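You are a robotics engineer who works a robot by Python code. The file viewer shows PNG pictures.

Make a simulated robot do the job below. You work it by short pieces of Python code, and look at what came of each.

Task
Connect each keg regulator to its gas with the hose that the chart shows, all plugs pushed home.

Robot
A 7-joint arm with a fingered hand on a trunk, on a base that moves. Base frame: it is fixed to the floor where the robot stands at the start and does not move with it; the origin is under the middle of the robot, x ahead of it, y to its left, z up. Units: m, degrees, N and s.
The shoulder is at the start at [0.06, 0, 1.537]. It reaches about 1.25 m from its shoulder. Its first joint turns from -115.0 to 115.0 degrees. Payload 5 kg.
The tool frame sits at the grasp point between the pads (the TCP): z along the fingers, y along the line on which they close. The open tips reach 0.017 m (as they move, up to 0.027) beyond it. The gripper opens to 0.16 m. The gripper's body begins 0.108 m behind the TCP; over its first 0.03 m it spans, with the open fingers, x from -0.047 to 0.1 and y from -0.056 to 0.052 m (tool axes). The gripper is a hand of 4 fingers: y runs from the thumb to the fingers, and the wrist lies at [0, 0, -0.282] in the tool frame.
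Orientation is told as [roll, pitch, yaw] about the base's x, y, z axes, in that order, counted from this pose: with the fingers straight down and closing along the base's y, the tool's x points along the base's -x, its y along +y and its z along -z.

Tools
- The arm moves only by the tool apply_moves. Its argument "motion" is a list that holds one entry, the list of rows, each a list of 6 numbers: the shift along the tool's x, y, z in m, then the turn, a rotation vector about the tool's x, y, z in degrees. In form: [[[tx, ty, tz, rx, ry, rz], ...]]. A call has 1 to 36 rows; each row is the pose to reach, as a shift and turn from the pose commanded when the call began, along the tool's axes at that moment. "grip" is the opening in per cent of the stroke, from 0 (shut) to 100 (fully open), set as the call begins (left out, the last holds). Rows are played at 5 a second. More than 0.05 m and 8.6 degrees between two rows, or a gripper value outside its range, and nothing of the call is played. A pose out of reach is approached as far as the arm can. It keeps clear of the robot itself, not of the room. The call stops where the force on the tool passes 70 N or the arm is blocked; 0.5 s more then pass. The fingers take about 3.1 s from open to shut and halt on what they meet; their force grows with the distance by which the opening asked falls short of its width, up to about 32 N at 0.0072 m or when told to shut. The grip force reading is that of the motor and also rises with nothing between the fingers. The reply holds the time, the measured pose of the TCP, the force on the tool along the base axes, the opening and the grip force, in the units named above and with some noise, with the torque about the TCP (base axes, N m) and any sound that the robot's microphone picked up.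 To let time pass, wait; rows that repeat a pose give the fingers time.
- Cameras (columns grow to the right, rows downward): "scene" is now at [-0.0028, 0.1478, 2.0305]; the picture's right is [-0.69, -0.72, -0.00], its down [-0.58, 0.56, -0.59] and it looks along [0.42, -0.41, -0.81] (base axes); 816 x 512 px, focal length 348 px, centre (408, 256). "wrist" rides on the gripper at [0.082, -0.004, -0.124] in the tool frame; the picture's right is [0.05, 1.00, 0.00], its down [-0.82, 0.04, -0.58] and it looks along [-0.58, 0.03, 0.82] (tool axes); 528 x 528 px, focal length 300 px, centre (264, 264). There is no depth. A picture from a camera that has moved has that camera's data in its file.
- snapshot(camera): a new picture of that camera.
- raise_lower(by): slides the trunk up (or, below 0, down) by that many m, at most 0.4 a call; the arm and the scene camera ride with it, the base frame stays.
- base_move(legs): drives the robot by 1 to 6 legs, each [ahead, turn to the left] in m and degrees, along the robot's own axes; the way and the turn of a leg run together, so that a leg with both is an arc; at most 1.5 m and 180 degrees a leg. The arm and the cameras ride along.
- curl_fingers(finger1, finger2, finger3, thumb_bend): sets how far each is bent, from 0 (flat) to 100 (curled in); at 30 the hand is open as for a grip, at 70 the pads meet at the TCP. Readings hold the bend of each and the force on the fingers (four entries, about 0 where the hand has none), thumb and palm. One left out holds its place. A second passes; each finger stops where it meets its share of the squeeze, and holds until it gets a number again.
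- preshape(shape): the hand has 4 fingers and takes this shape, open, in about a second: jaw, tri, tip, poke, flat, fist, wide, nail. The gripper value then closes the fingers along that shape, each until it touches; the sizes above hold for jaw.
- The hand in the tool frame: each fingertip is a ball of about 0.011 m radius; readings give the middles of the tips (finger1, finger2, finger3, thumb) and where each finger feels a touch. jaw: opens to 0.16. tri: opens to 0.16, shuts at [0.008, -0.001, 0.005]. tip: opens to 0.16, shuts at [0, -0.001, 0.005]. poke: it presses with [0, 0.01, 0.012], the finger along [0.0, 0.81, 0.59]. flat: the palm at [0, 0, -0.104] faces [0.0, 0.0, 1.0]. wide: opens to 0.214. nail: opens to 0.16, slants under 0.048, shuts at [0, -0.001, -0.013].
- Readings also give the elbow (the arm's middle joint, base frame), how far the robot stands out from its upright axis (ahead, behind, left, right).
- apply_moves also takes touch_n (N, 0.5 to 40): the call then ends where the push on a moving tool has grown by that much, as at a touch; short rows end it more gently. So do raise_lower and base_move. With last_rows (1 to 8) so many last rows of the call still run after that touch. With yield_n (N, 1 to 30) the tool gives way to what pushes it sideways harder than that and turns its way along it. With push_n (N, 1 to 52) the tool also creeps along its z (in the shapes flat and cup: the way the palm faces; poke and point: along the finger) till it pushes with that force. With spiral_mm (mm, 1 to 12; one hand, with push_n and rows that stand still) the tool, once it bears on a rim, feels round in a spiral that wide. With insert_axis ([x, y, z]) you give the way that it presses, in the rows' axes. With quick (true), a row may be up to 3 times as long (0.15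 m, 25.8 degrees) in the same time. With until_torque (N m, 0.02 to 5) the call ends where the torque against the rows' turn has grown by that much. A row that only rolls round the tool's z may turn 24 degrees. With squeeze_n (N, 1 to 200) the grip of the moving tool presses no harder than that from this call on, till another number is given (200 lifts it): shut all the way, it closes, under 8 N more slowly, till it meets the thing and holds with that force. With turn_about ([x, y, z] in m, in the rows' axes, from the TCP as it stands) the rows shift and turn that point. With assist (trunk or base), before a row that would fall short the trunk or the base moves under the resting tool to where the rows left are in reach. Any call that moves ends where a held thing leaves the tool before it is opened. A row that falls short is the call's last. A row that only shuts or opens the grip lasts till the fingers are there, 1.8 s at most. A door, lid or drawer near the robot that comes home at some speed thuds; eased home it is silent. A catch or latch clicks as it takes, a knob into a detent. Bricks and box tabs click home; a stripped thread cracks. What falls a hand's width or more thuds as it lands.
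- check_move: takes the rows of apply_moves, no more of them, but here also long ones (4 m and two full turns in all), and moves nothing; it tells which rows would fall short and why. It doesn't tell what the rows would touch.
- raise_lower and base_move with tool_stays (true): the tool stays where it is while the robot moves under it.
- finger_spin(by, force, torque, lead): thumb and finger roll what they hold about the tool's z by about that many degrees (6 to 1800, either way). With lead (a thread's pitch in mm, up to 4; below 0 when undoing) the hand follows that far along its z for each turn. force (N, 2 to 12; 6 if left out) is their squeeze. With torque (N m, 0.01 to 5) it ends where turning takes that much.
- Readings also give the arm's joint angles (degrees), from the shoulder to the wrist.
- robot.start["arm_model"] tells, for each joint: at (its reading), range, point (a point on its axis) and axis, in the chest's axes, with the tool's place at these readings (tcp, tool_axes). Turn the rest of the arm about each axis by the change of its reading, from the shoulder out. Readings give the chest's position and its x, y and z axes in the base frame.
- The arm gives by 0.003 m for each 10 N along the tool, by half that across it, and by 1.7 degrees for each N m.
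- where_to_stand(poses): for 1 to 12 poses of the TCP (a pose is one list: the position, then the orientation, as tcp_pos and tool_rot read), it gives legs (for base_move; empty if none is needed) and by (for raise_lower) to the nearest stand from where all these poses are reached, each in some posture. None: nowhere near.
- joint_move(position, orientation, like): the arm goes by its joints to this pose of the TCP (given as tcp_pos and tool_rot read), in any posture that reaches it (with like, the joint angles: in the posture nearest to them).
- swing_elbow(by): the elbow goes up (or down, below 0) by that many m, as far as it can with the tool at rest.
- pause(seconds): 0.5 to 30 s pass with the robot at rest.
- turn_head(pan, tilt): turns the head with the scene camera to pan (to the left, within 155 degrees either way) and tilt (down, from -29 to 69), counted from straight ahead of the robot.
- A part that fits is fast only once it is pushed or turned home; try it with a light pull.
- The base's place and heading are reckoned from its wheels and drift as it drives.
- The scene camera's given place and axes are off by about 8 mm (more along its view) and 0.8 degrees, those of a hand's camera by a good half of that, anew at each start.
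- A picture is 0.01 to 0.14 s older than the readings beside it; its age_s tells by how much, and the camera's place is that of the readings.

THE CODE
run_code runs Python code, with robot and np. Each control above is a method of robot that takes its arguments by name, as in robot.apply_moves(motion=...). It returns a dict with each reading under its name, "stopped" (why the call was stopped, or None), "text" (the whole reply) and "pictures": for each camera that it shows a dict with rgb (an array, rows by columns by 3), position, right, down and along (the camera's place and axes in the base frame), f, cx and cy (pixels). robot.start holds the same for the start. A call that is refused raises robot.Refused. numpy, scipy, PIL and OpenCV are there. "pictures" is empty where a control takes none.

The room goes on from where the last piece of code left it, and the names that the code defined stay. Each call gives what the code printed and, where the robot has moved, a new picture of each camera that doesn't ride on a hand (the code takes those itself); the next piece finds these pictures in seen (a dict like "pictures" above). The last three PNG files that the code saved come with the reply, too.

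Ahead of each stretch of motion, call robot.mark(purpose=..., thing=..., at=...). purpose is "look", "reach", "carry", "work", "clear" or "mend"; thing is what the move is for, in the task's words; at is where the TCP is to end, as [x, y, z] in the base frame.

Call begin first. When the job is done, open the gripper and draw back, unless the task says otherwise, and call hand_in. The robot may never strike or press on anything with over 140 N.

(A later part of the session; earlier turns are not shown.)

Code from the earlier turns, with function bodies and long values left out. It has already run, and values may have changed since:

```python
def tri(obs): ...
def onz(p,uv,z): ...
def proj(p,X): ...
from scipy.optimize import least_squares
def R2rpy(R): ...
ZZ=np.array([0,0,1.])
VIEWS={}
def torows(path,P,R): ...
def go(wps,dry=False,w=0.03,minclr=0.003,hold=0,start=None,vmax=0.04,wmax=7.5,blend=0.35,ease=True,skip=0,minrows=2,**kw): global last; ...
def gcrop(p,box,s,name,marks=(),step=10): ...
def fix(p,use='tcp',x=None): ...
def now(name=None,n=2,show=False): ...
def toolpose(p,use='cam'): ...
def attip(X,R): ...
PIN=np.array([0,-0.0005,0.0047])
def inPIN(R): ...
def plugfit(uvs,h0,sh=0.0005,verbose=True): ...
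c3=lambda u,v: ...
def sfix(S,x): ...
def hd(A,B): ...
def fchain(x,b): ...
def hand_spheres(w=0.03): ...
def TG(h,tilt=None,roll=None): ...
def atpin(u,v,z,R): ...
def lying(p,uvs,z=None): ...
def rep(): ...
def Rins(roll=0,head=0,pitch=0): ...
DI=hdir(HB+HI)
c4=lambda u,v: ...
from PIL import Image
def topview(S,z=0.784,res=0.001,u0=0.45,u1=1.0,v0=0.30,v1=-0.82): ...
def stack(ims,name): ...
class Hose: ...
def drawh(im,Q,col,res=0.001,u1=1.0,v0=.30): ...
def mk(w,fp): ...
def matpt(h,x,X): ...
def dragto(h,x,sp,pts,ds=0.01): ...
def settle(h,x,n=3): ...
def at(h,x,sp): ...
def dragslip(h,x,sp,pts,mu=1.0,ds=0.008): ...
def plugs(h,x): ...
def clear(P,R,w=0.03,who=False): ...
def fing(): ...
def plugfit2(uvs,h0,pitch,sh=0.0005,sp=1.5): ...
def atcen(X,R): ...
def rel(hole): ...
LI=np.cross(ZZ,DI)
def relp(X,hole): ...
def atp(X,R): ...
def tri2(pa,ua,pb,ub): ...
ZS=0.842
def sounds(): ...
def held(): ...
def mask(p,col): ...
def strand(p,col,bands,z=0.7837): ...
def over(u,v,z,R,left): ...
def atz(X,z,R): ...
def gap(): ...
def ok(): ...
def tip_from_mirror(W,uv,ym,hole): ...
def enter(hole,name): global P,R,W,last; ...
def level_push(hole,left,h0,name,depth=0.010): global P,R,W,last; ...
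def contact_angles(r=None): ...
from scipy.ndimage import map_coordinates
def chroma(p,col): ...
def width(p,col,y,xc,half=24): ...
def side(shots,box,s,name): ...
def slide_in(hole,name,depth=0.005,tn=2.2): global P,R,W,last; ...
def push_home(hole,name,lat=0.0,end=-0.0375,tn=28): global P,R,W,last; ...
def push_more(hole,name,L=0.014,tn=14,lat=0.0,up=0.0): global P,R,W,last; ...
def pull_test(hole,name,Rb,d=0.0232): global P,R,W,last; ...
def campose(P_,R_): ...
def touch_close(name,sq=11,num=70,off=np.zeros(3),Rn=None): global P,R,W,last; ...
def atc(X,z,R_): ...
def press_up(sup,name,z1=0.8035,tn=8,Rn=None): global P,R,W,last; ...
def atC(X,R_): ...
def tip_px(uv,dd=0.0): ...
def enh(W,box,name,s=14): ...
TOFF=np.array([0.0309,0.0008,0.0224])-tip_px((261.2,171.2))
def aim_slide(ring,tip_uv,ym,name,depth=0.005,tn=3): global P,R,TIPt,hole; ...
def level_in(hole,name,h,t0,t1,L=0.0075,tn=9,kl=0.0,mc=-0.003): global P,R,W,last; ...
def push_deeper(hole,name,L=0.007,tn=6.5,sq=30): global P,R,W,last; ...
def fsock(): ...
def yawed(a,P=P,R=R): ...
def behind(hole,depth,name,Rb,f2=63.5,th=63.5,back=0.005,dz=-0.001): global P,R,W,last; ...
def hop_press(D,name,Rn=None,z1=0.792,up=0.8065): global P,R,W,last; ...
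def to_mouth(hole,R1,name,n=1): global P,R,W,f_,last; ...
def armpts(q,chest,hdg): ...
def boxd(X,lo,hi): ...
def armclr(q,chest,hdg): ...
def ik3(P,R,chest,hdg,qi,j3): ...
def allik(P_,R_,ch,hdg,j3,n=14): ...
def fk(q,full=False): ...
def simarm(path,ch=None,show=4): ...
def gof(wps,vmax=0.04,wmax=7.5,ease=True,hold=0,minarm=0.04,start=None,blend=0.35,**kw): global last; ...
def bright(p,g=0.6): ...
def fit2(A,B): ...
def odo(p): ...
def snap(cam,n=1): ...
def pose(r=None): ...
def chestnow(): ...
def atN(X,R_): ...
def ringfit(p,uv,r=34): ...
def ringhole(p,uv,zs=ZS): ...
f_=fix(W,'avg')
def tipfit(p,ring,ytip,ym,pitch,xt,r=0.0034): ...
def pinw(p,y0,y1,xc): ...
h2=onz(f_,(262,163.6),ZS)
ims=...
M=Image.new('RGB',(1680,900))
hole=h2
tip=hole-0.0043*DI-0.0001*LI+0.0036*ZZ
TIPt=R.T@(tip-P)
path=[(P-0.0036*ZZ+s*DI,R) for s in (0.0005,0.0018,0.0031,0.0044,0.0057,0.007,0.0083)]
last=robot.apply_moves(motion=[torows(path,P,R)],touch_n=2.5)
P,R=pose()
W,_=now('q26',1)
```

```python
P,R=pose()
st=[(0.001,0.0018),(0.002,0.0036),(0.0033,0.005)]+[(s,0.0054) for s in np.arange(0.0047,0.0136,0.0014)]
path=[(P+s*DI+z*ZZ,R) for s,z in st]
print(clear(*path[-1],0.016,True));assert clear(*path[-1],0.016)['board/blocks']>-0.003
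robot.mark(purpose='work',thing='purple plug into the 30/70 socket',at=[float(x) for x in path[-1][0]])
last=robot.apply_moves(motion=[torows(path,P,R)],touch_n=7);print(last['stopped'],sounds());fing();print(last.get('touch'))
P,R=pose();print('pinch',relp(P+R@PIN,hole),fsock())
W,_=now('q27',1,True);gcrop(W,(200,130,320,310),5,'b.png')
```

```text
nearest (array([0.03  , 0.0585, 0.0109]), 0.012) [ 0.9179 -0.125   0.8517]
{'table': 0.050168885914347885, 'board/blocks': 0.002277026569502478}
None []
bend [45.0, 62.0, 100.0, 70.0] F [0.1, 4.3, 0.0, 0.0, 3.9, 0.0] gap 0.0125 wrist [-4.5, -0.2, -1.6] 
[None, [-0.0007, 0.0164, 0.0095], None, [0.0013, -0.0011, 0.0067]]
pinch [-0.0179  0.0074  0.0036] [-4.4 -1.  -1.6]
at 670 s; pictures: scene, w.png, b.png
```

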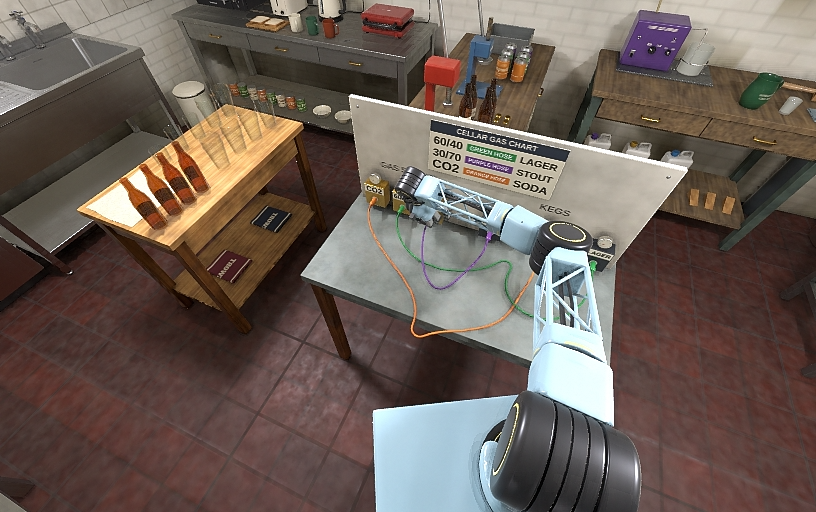

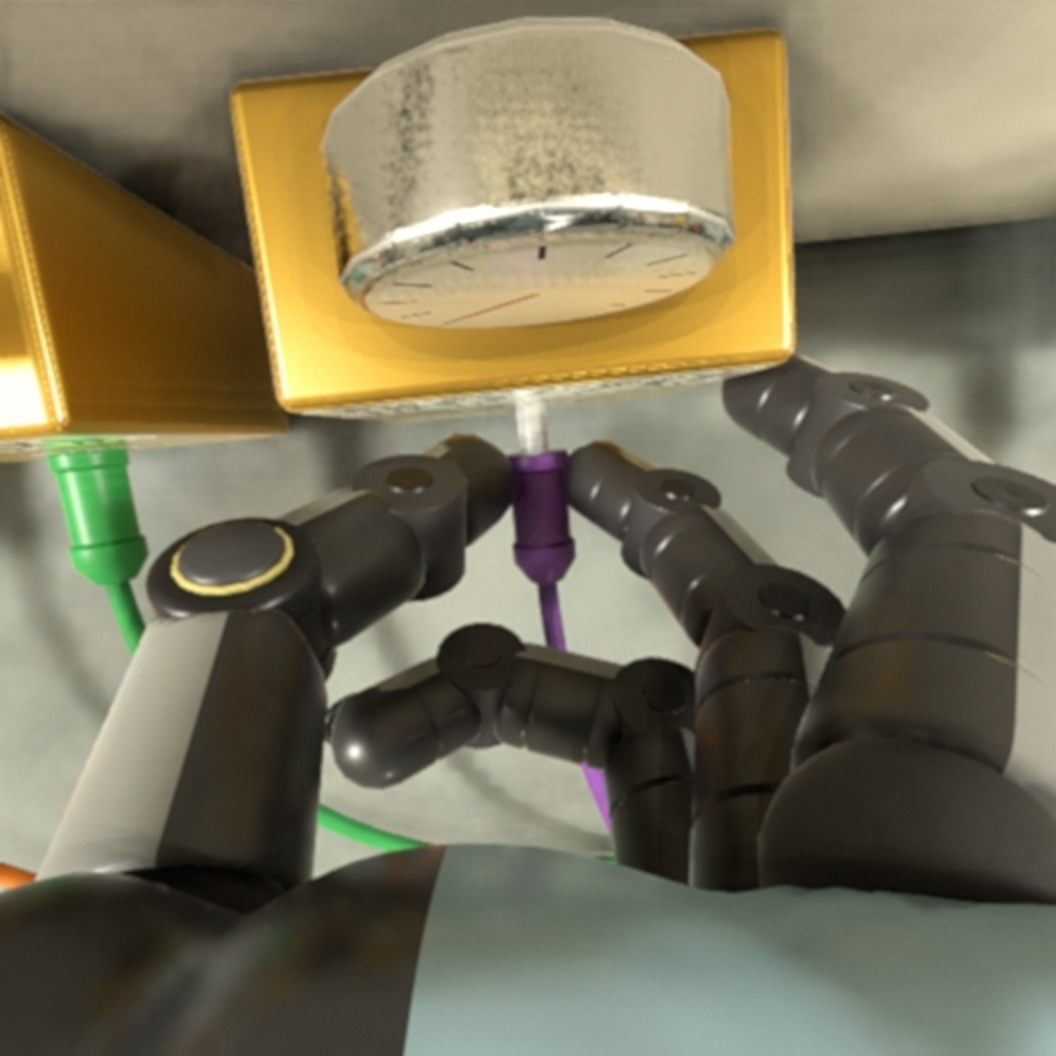

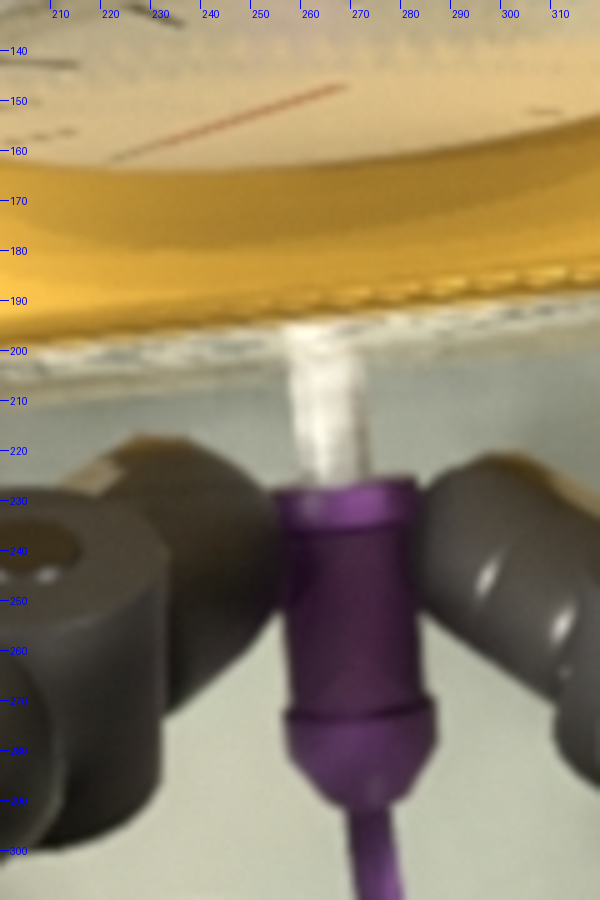

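```python
P,R=pose()
last=robot.apply_moves(motion=[torows([(P-0.0016*ZZ-0.0006*LI,R)]*3,P,R)]);print(last['stopped']);fing();print(fsock(),last.get('touch'))
W,_=now('q28',1);gcrop(W,(200,150,320,310),5,'a.png')
last=robot.curl_fingers(finger2=70,thumb_bend=72);fing();print(last.get('touch'),last['fingertips'])
P,R=pose();print('pinch',relp(P+R@PIN,hole),fsock())
W,_=now('q29',1);gcrop(W,(200,150,320,310),5,'b.png')
```

```text
None
bend [45.0, 62.0, 100.0, 70.0] F [0.0, 4.3, 0.1, 0.0, 5.4, 0.0] gap 0.0125 wrist [-3.5, 2.3, 1.3] 
[-4.   0.4  2.1] [None, [-0.0009, 0.0158, 0.0091], None, [0.0009, -0.0013, 0.0064]]
bend [45.0, 62.0, 100.0, 71.0] F [0.0, 5.7, 0.0, 0.0, 7.9, 0.1] gap 0.0123 wrist [-1.9, 1.8, 2.4] 
[None, [-0.0012, 0.0175, 0.0095], None, [0.0017, -0.0012, 0.0063]] [[0.0295, 0.061, 0.0074], [0.0006, 0.0241, 0.0112], [-0.0309, -0.0254, -0.0532], [-0.0004, -0.0102, 0.0034]]
pinch [-0.0189  0.0078  0.0031] [-2.8  0.5  0.5]
at 671 s; pictures: scene, a.png, b.png
```

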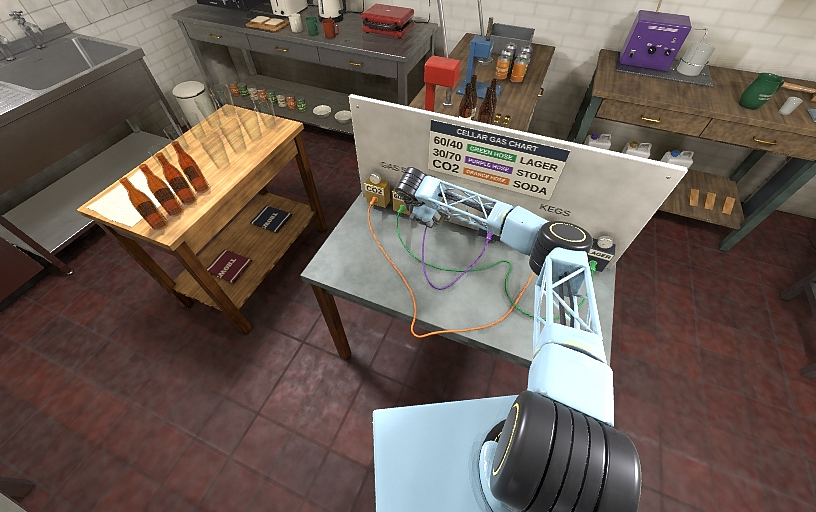

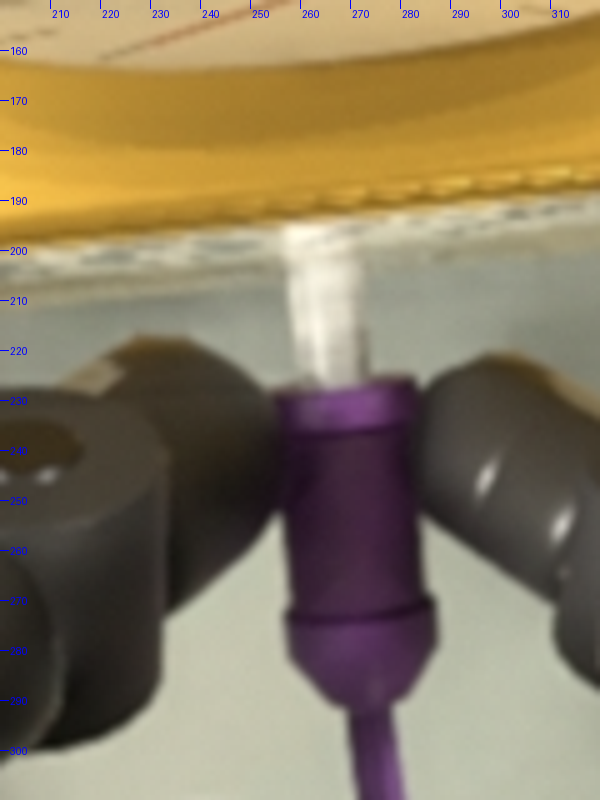

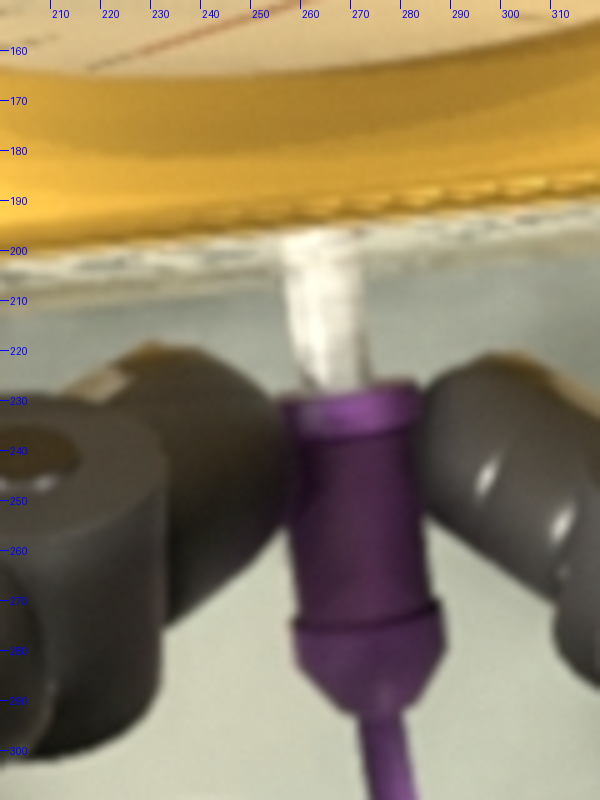

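```python
P,R=pose()
path=[(P+s*DI,R) for s in (0.0013,0.0026,0.0039,0.0052)]
print(clear(*path[-1],0.016,True))
last=robot.apply_moves(motion=[torows(path,P,R)],touch_n=6);print(last['stopped'],sounds());fing();print(last.get('touch'))
P,R=pose();print('pinch',relp(P+R@PIN,hole),fsock())
W,_=now('q30',1,True);gcrop(W,(200,150,320,310),5,'b.png')
```

```text
nearest (array([ 0.   , -0.02 ,  0.004]), 0.012) [ 0.9027 -0.0436  0.846 ]
{'table': 0.05069350777404959, 'board/blocks': -0.0004775424717325845}
stopped in row 4: the force on the tool changed by as much as was asked; the commanded pose now lies on the row's line, as far along as the tool got []
bend [45.0, 61.0, 100.0, 70.0] F [0.0, 6.0, 0.0, 0.0, 9.6, 0.0] gap 0.0108 wrist [-1.9, 2.7, 2.2] 
[None, [-0.0009, 0.0184, 0.0087], None, [0.0001, 0.0007, 0.0068]]
pinch [-0.0168  0.0075  0.0042] [-2.4  2.3  2.2]
at 673 s; pictures: scene, w.png, b.png
```

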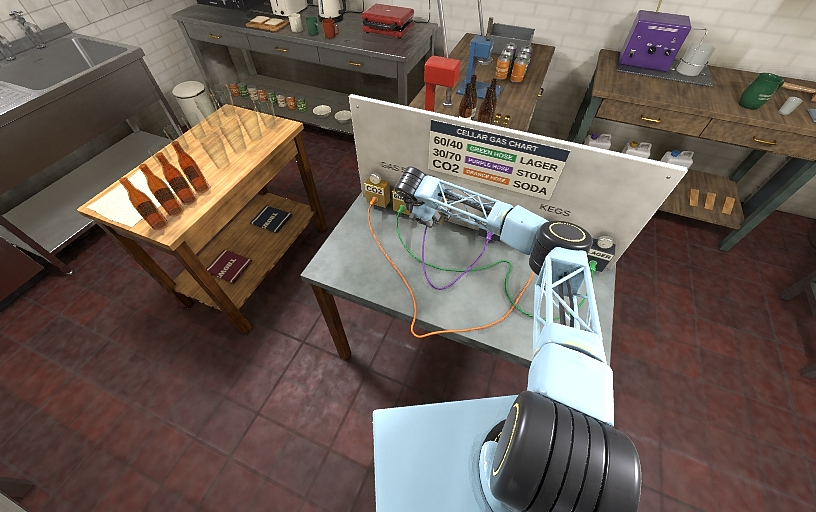

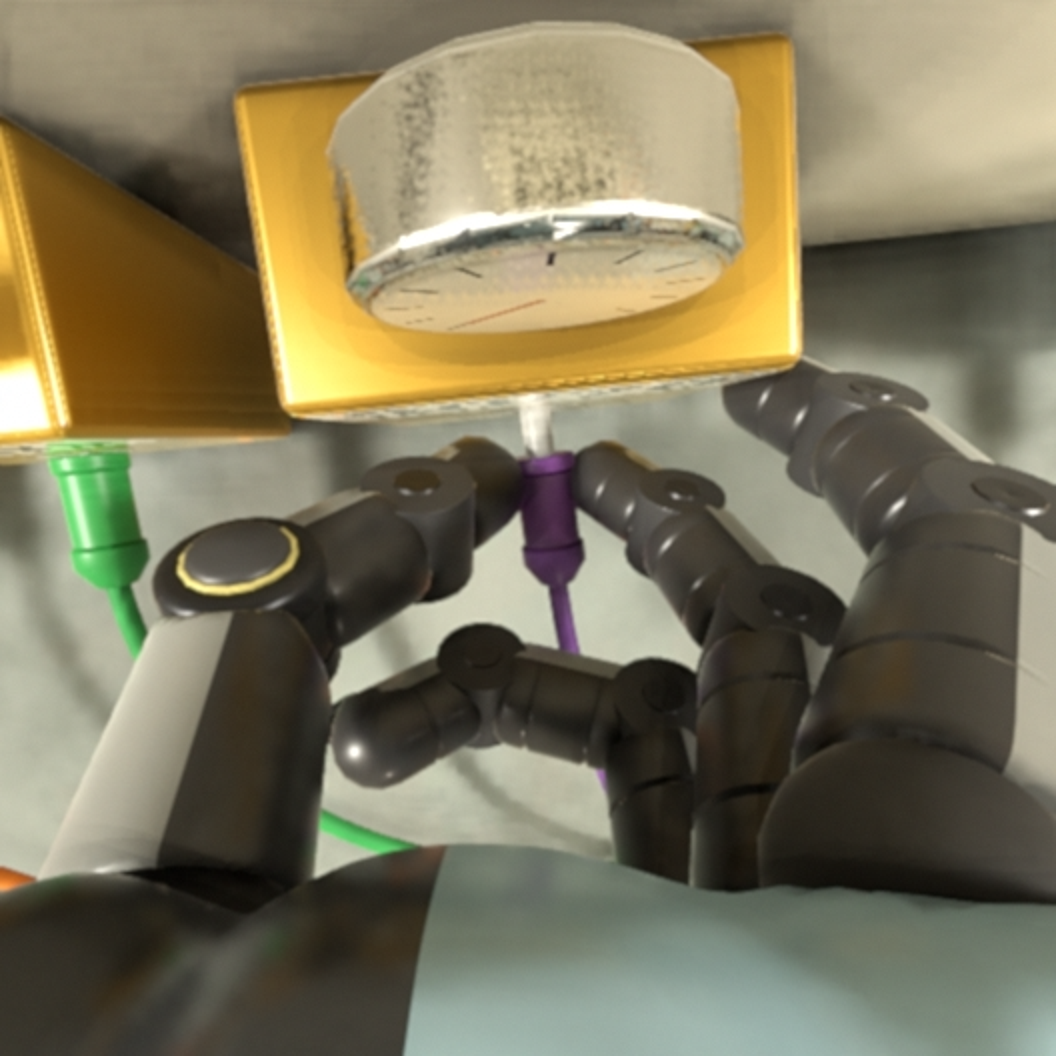

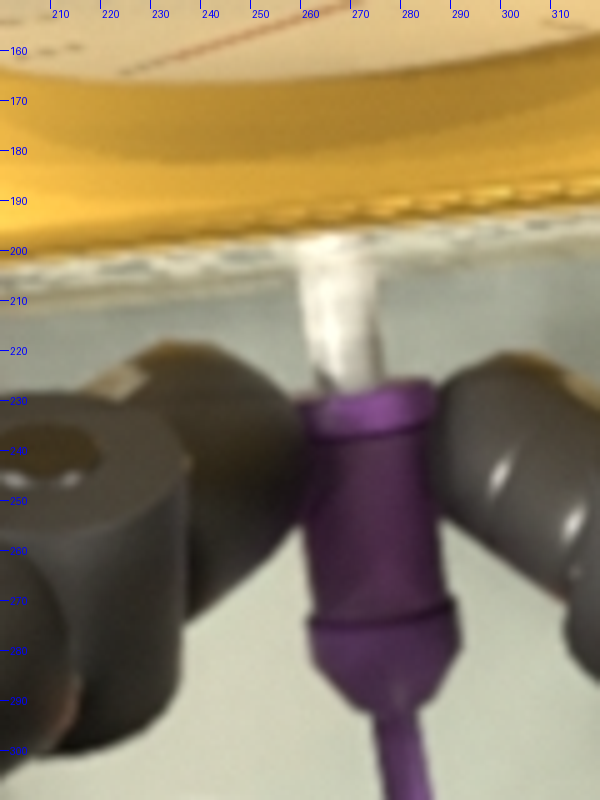

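```python
P,R=pose()
last=robot.apply_moves(motion=[torows([(P+0.0006*ZZ+0.0012*LI,R)]*3,P,R)]);print(last['stopped']);fing();print(fsock(),last.get('touch'),last['fingertips'],last['wrist_torque'])
P,R=pose();print('pinch',relp(P+R@PIN,hole))
W,_=now('q31',2);gcrop(W,(215,170,325,310),7,'b.png',step=5)
```

```text
None
bend [45.0, 61.0, 100.0, 70.0] F [0.0, 6.3, 0.0, 0.0, 8.8, 0.0] gap 0.0113 wrist [-1.1, 2.3, 0.9] 
[-1.7  3.7  1.6] [None, [-0.0017, 0.0183, 0.0083], None, [0.0017, 0.0017, 0.0068]] [[0.0295, 0.061, 0.0074], [-0.0007, 0.025, 0.0111], [-0.0309, -0.0254, -0.0532], [0.0006, -0.0083, 0.0037]] [0.06, -0.03, 0.0]
pinch [-0.0169  0.0073  0.0044]
at 674 s; pictures: scene, b.png
```

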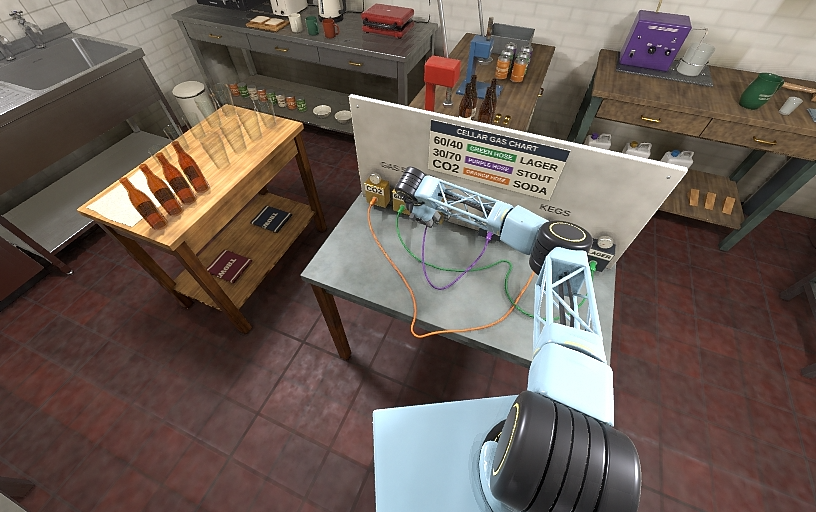

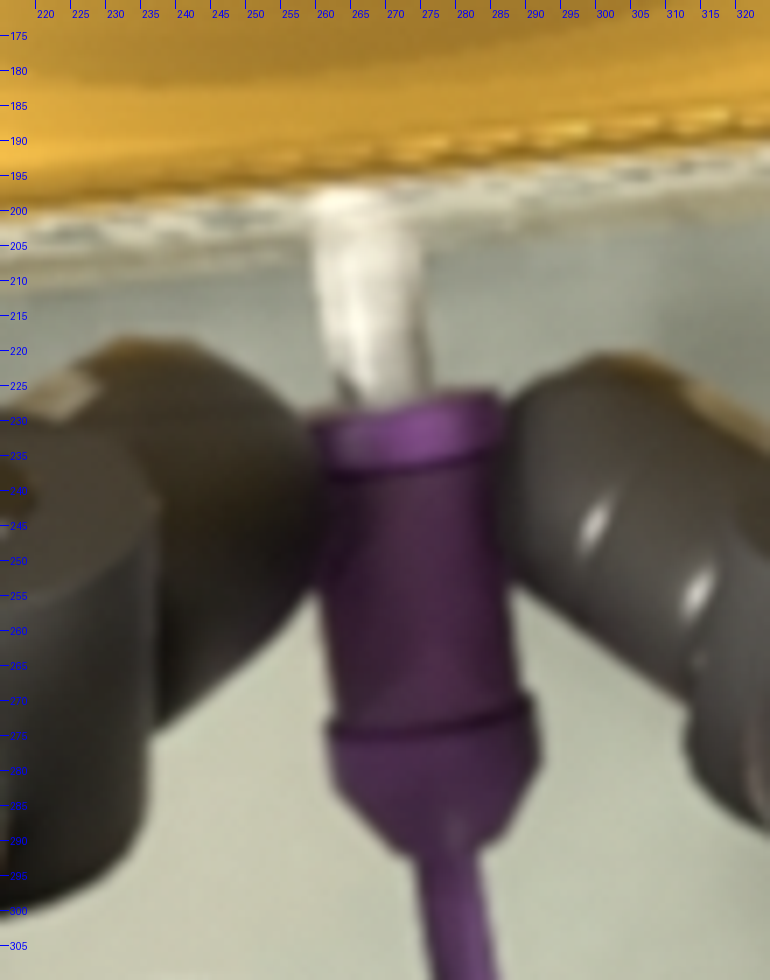

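```python
robot.mark(purpose='mend',thing='purple plug in 30/70: grip it farther back after the fingers slid',at=[float(x) for x in atp(hole-0.032*DI,TG(-5,33,-0.5))[0]])
last=robot.curl_fingers(finger2=58.5,thumb_bend=67);fing();print(sounds(),fsock())
P,R=pose();print('pinch',relp(P+R@PIN,hole))
W,_=now('q32',2);gcrop(W,(215,170,325,310),7,'b.png',step=5)
```

```text
bend [45.0, 56.0, 100.0, 68.0] F [0.0, 0.0, 0.0, 0.1, 0.0, 0.1] gap 0.0345 wrist [0.1, 0.7, -0.2] 
[] [-0.6  0.6  0.5]
pinch [-0.0159  0.0074  0.0018]
at 675 s; pictures: scene, b.png
```

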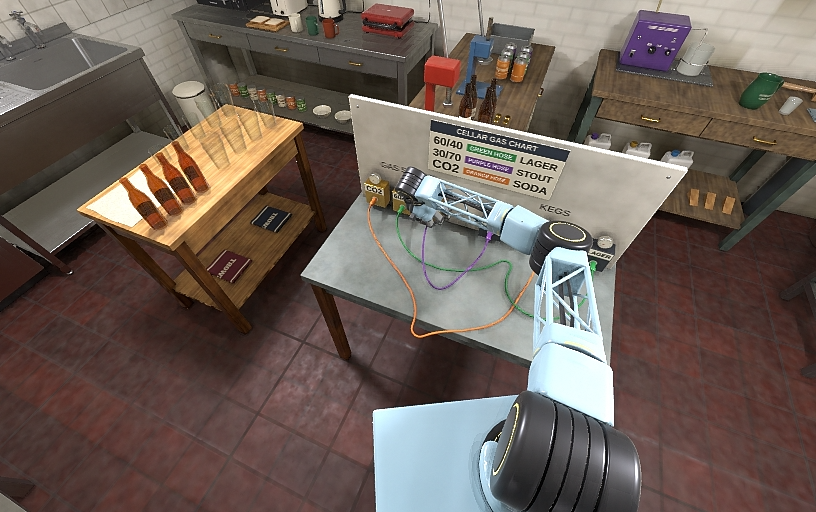

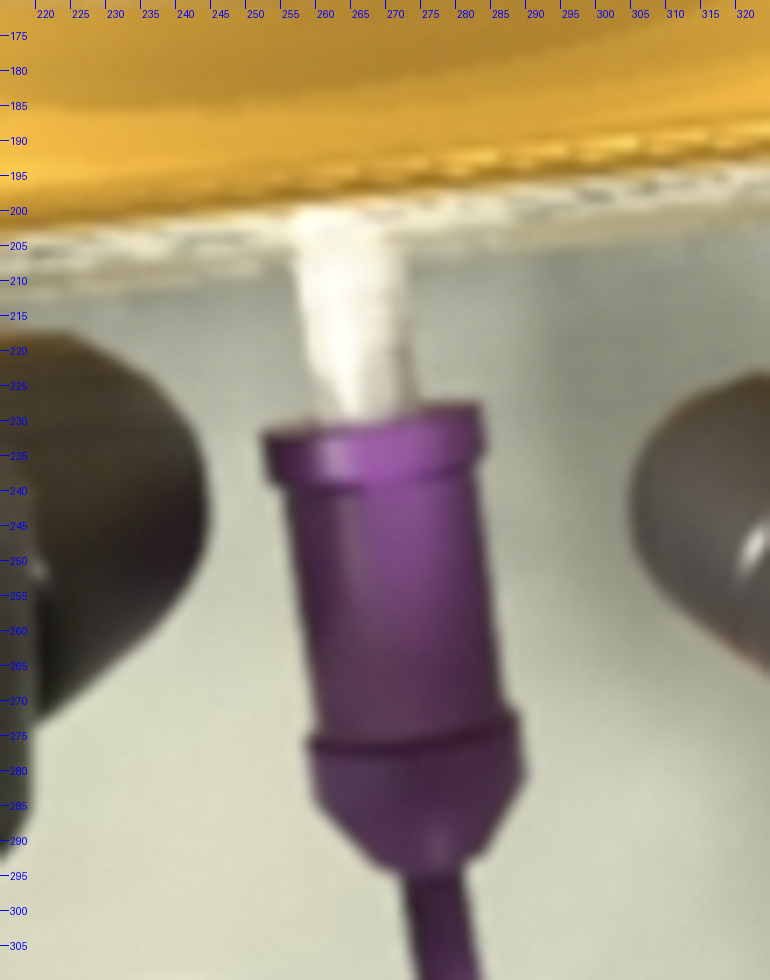

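```python
last=robot.curl_fingers(finger2=59.5,thumb_bend=63.5);fing()
P,R=pose()
go([atp(hole-0.0335*DI-0.0005*LI+0.0005*ZZ,TG(-4,33,-0.5))],start=(P,R),vmax=0.007,wmax=3,w=0.028,minclr=-0.01,squeeze_n=32);fing()
P,R=pose();print('pinch',relp(P+R@PIN,hole))
W,_=now('q33',3);gcrop(W,(205,140,325,310),6,'b.png',step=5)
```

```text
bend [45.0, 58.0, 100.0, 63.0] F [0.1, 0.0, 0.0, 0.0, 0.0, 0.0] gap 0.0369 wrist [0.2, -1.0, -0.5] 
5 rows, clearance {'table': 0.0482, 'board/blocks': 0.0037}
{'stopped': None, 'time': 677.0, 'tcp_pos': [0.8453, -0.2644, 0.8455], 'tool_rot': [-0.5, 32.9, 162.8], 'wrist_force': [0.0, 0.4, -0.6], 'wrist_torque': [0.0, 0.0, -0.01], 'gripper_width': 0.0778, 'finger_force': 0.1, 'joint angles': [34.4, 106.0, 82.8, 86.1, 41.1, -81.4, 2.3]}
bend [45.0, 59.0, 100.0, 63.0] F [0.0, 0.0, 0.0, 0.1, 0.0, 0.0] gap 0.0369 wrist [0.0, 0.4, -0.6] 
pinch [-0.0349 -0.0026 -0.0004]
at 677 s; pictures: scene, b.png
```

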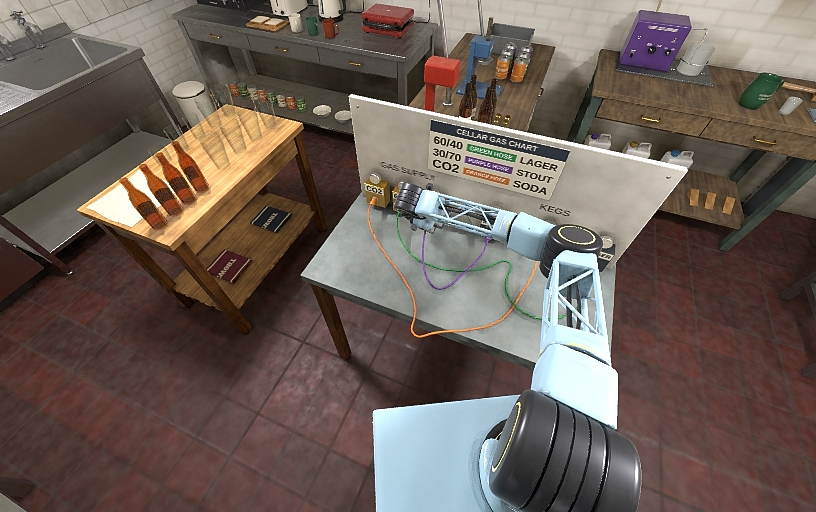

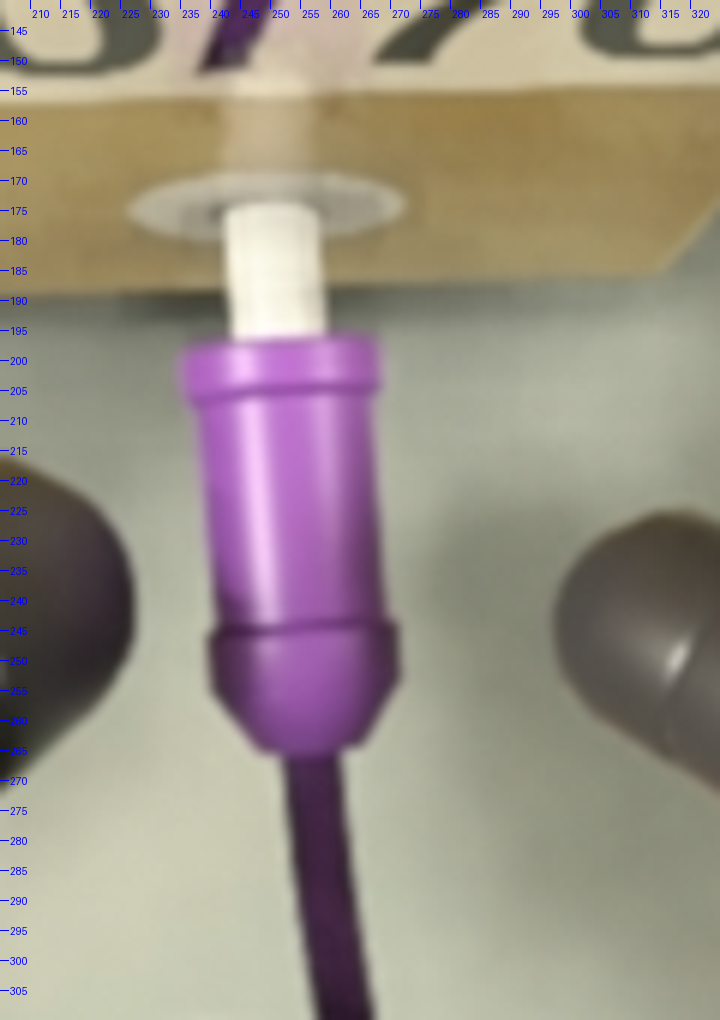

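```python
fa=fix(VIEWS['q32'],'avg');fb=fix(W,'avg')
h2=onz(fb,(249.5,174.5),ZS);print('hole',relp(h2,hole))
for nm,a,b in (('boot',(273.9,273.9),(255.5,244.5)),('flange',(268.2,229.5),(251.6,197.3))):
    X,r=tri([(fa,a),(fb,b)]);print(nm,relp(X,h2),r)
def bootw(p,y):
    g=p['rgb'].astype(float);m=(g[...,0]+g[...,2])/2-g[...,1];xs=np.arange(225,300,0.05);v=map_coordinates(m,[np.full_like(xs,y-.5),xs-.5],order=1);k=np.nonzero(v>5)[0];return xs[k[0]],xs[k[-1]],xs[k[-1]]-xs[k[0]]
def depth_of(p,uv):f=fix(p,'avg');return (onz(f,uv,ZS)-f['position'])@f['along']
for k,y,x in (('q33',251,255),('q8',217,253),('q32',280,274),('q10',218,252)):
    w=bootw(VIEWS[k],y);print(k,np.round(w,2),round(w[2]*depth_of(VIEWS[k],(x,y))/300,5))
Pa,Ra=toolpose(W,'avg');print(relp(Pa+Ra@PIN,h2))
```

```text
hole [ 0.0003 -0.0012  0.    ]
boot [-0.0357 -0.0012 -0.0074] [0.0008, 0.0008]
flange [-0.0108  0.     -0.0048] [0.0007, 0.0007]
q33 [239.95 271.6   31.65] 0.01633
q8 [236.  270.5  34.5] 0.01784
q32 [259.15 289.65  30.5 ] 0.01627
q10 [233.85 269.1   35.25] 0.01801
[-0.0349 -0.0008 -0.0001]
at 677 s; pictures: none, as the robot has not moved
```

```python
def ringsep(k,a,b):
    f=fix(VIEWS[k],'avg');return round(float(np.linalg.norm(onz(f,a,ZS+0.008)-onz(f,b,ZS+0.008))),5)
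def dark(k,x0,x1,y0,y1):
    g=VIEWS[k]['rgb'].astype(float).sum(2)[:,x0:x1].mean(1);ys=np.arange(y0,y1,0.05);v=map_coordinates(g,[ys-.5],order=3);return float(ys[v.argmin()])
for k,xa,ya,xb,yb in (('q33',252,204.5,255,244.4),('q8',254,169.5,253,209.5),('q9',255,168.5,255,209),('q10',254,171,252,211.5),('q11',253,200,256,239.5),('o23',256,163,256,204)):
    a=dark(k,xa-3,xa+3,ya-3,ya+3);b=dark(k,xb-3,xb+3,yb-3,yb+3);print(k,round(a,2),round(b,2),ringsep(k,(xa,a),(xb,b)))
ims=[Image.fromarray(VIEWS[k]['rgb']).crop((225,y-15,285,y+110)).resize((480,1000),Image.BICUBIC) for k,y in (('q33',174),('q8',140),('q11',170))]
M=Image.new('RGB',(1440,1000))
for i,im in enumerate(ims):M.paste(im,(480*i,0))
M.save('a.png')
```

```text
q33 205.1 244.5 0.01917
q8 169.7 209.9 0.01945
q9 168.9 209.35 0.0195
q10 171.25 211.8 0.01935
q11 200.2 240.65 0.0199
o23 163.55 204.15 0.01945
at 677 s; pictures: a.png
```

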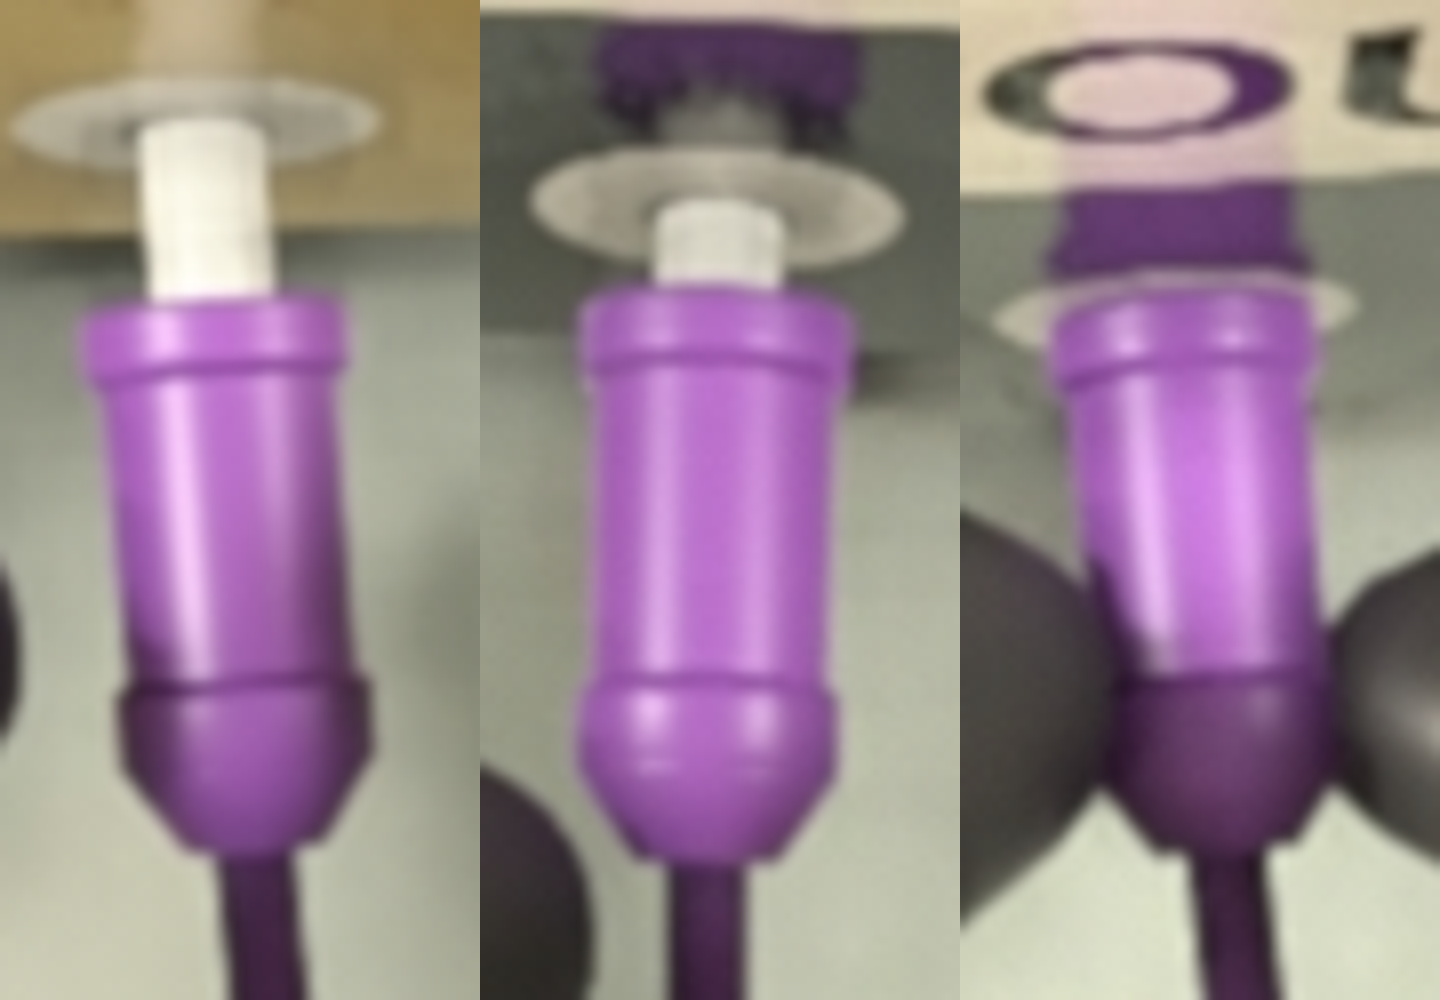

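```python
hole=h2
last=robot.curl_fingers(finger2=64.5,thumb_bend=64.5);fing()
P,R=pose()
last=robot.apply_moves(motion=[torows([(P+0.0035*DI+0.0012*LI-0.0014*ZZ,R)]*2,P,R)]);fing()
W,_=now('q34',1);gcrop(W,(205,140,325,310),6,'a.png',step=5)
last=robot.curl_fingers(finger2=68.5,thumb_bend=68.5);fing();print(last.get('touch'),last['fingertips'],fsock())
P,R=pose();print('pinch',relp(P+R@PIN,hole))
W,_=now('q35',1);gcrop(W,(205,140,325,310),6,'b.png',step=5)
```

```text
bend [45.0, 64.0, 100.0, 64.0] F [0.0, 0.0, 0.0, 0.1, 0.0, 0.0] gap 0.026 wrist [0.3, -0.2, 0.1] 
bend [45.0, 64.0, 100.0, 64.0] F [0.0, 0.0, 0.0, 0.1, 0.0, 0.0] gap 0.026 wrist [0.1, 0.6, -0.8] 
bend [45.0, 66.0, 100.0, 68.0] F [0.1, 12.1, 0.1, 0.0, 12.4, 0.1] gap 0.0142 wrist [0.7, 0.0, -0.3] 
[None, [0.0007, 0.0098, 0.0063], None, [0.0001, -0.0077, 0.0076]] [[0.0295, 0.061, 0.0074], [-0.0004, 0.0183, 0.008], [-0.0309, -0.0254, -0.0532], [0.0001, -0.0179, 0.005]] [-0.2 -0.7 -0. ]
pinch [-0.0304  0.0021  0.0006]
at 680 s; pictures: scene, a.png, b.png
```

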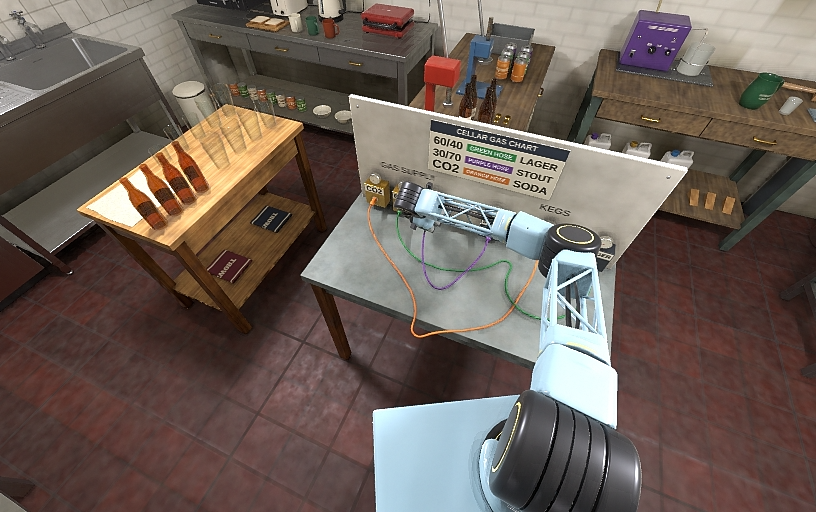

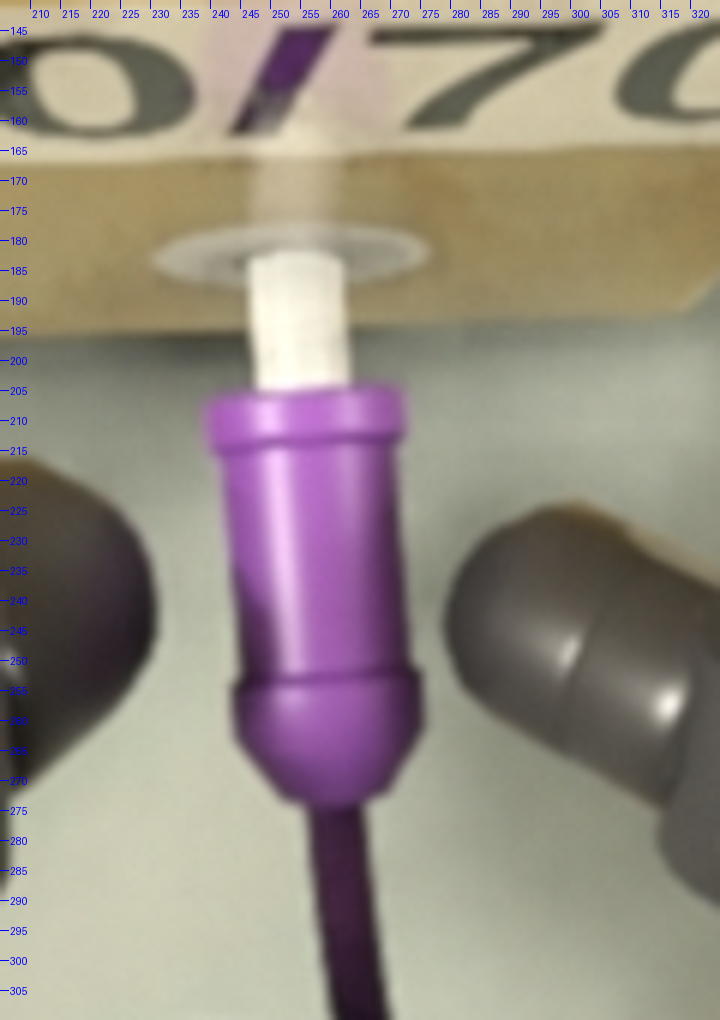

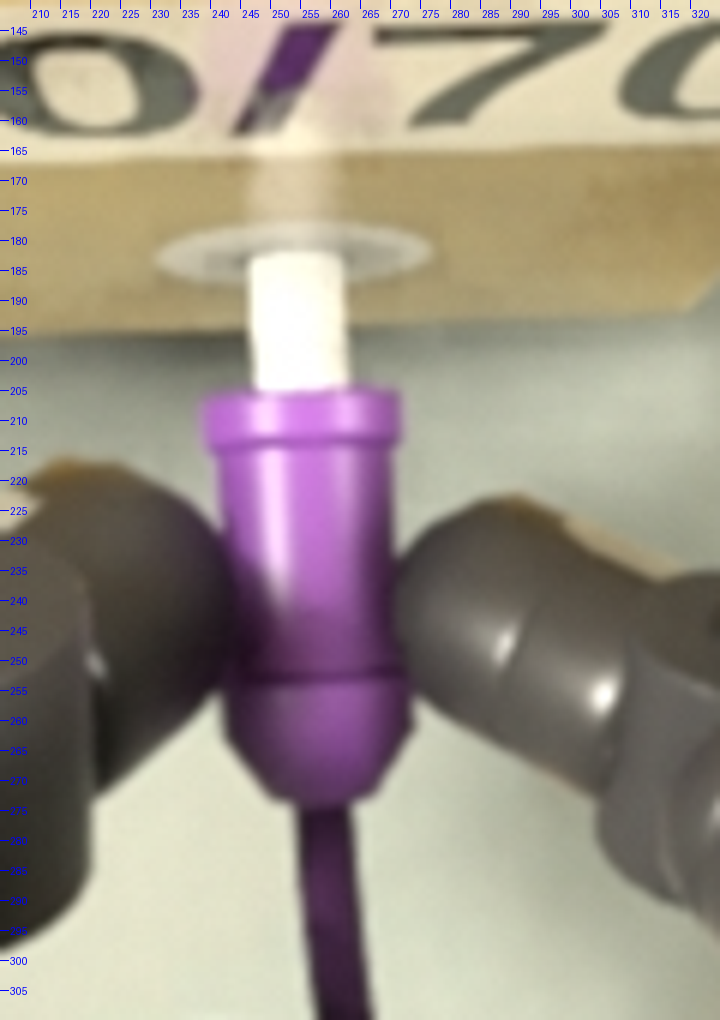

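```python
P,R=pose()
path=[(P+s*DI+z*ZZ,R) for s,z in [(0.0008,0.0008),(0.002,0.0013)]+[(s,0.0013) for s in np.arange(0.0035,0.0125,0.0015)]]
robot.mark(purpose='work',thing='purple plug into the 30/70 socket',at=[float(x) for x in path[-1][0]])
print(clear(*path[-1],0.016,True))
last=robot.apply_moves(motion=[torows(path,P,R)],touch_n=11);print(last['stopped'],sounds());fing();print(last.get('touch'))
P,R=pose();print('pinch',relp(P+R@PIN,hole),fsock())
W,_=now('q36',1);gcrop(W,(205,140,325,310),6,'b.png',step=5)
```

```text
nearest (array([ 0.   , -0.02 ,  0.004]), 0.012) [ 0.8975 -0.0504  0.8446]
{'table': 0.04961742296445072, 'board/blocks': 0.004668179494073731}
stopped in row 9: the force on the tool changed by as much as was asked; the commanded pose now lies on the row's line, as far along as the tool got []
bend [45.0, 65.0, 100.0, 68.0] F [0.0, 13.0, 0.0, 0.0, 12.2, 0.0] gap 0.0138 wrist [-4.0, -0.6, -0.9] 
[None, [0.0, 0.0118, 0.0064], None, [-0.0006, -0.0055, 0.0051]]
pinch [-0.0229  0.0051 -0.0008] [-3.8 -1.3 -0.9]
at 683 s; pictures: scene, b.png
```

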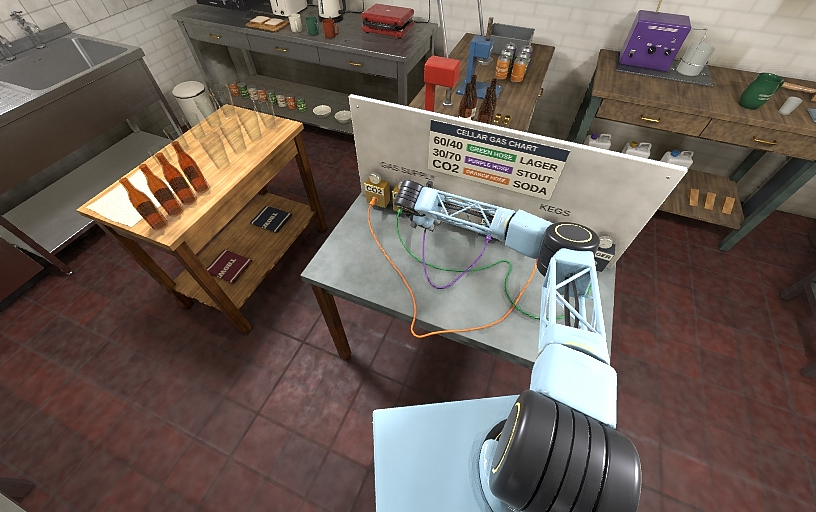

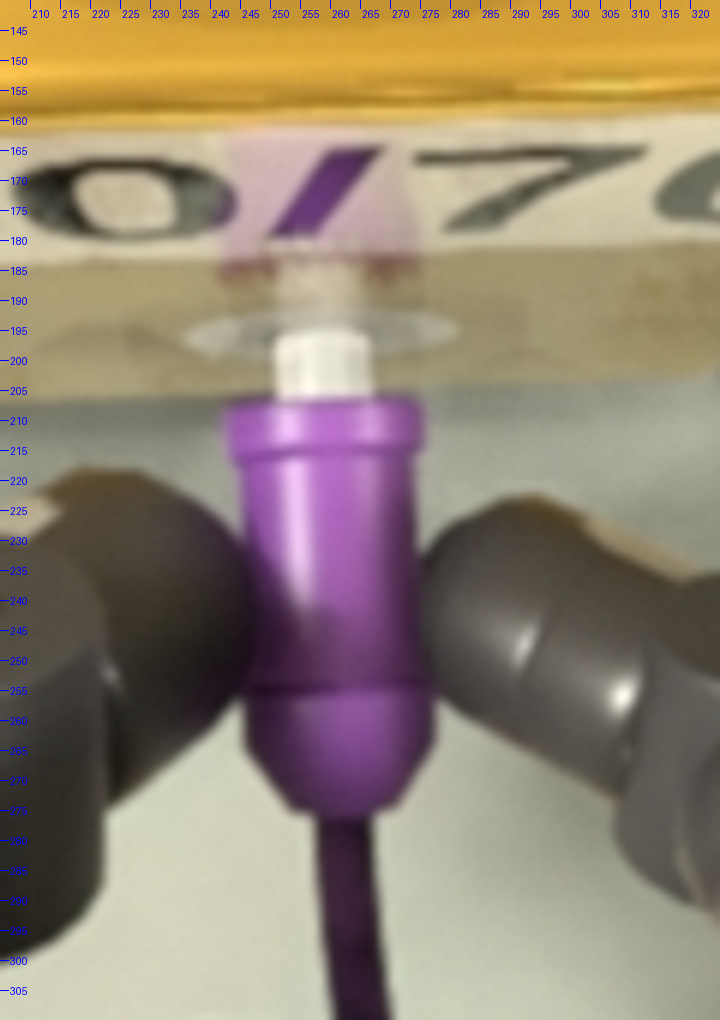

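```python
f_=fix(W,'avg');h2=onz(f_,(258.4,195.5),ZS);print(relp(h2,hole));hole=(hole+h2)/2
P,R=pose()
last=robot.apply_moves(motion=[torows([(P-0.0018*DI,R)],P,R)]);fing()
behind(hole,0.0135,'q37',TG(0,33,-0.5),62,64.5,back=0.006,dz=0.0005)
f_=fix(W,'avg')
```

```text
[0.001  0.0019 0.    ]
bend [45.0, 65.0, 100.0, 68.0] F [0.1, 12.6, 0.0, 0.0, 12.9, 0.0] gap 0.0138 wrist [-0.5, -0.3, -0.6] 
bend [45.0, 62.0, 100.0, 63.0] F [0.0, 0.1, 0.1, 0.1, 0.0, 0.1] gap 0.0309 wrist [-0.1, -0.1, -0.2] 
5 rows, clearance {'table': 0.047, 'board/blocks': 0.006}
{'stopped': None, 'time': 685.3, 'tcp_pos': [0.8311, -0.2623, 0.8478], 'tool_rot': [-0.5, 33.2, 166.5], 'wrist_force': [0.2, -0.1, 0.5], 'wrist_torque': [0.0, -0.01, -0.02], 'gripper_width': 0.0762, 'finger_force': 0.0, 'joint angles': [35.9, 105.3, 81.2, 89.4, 41.0, -80.1, 1.4]}
bend [45.0, 62.0, 100.0, 64.0] F [0.1, 0.0, 0.0, 0.0, 0.1, 0.0] gap 0.0298 wrist [0.2, -0.1, 0.5] 
pinch [-0.0501 -0.0031  0.0019]
at 685 s; pictures: scene, a.png
```

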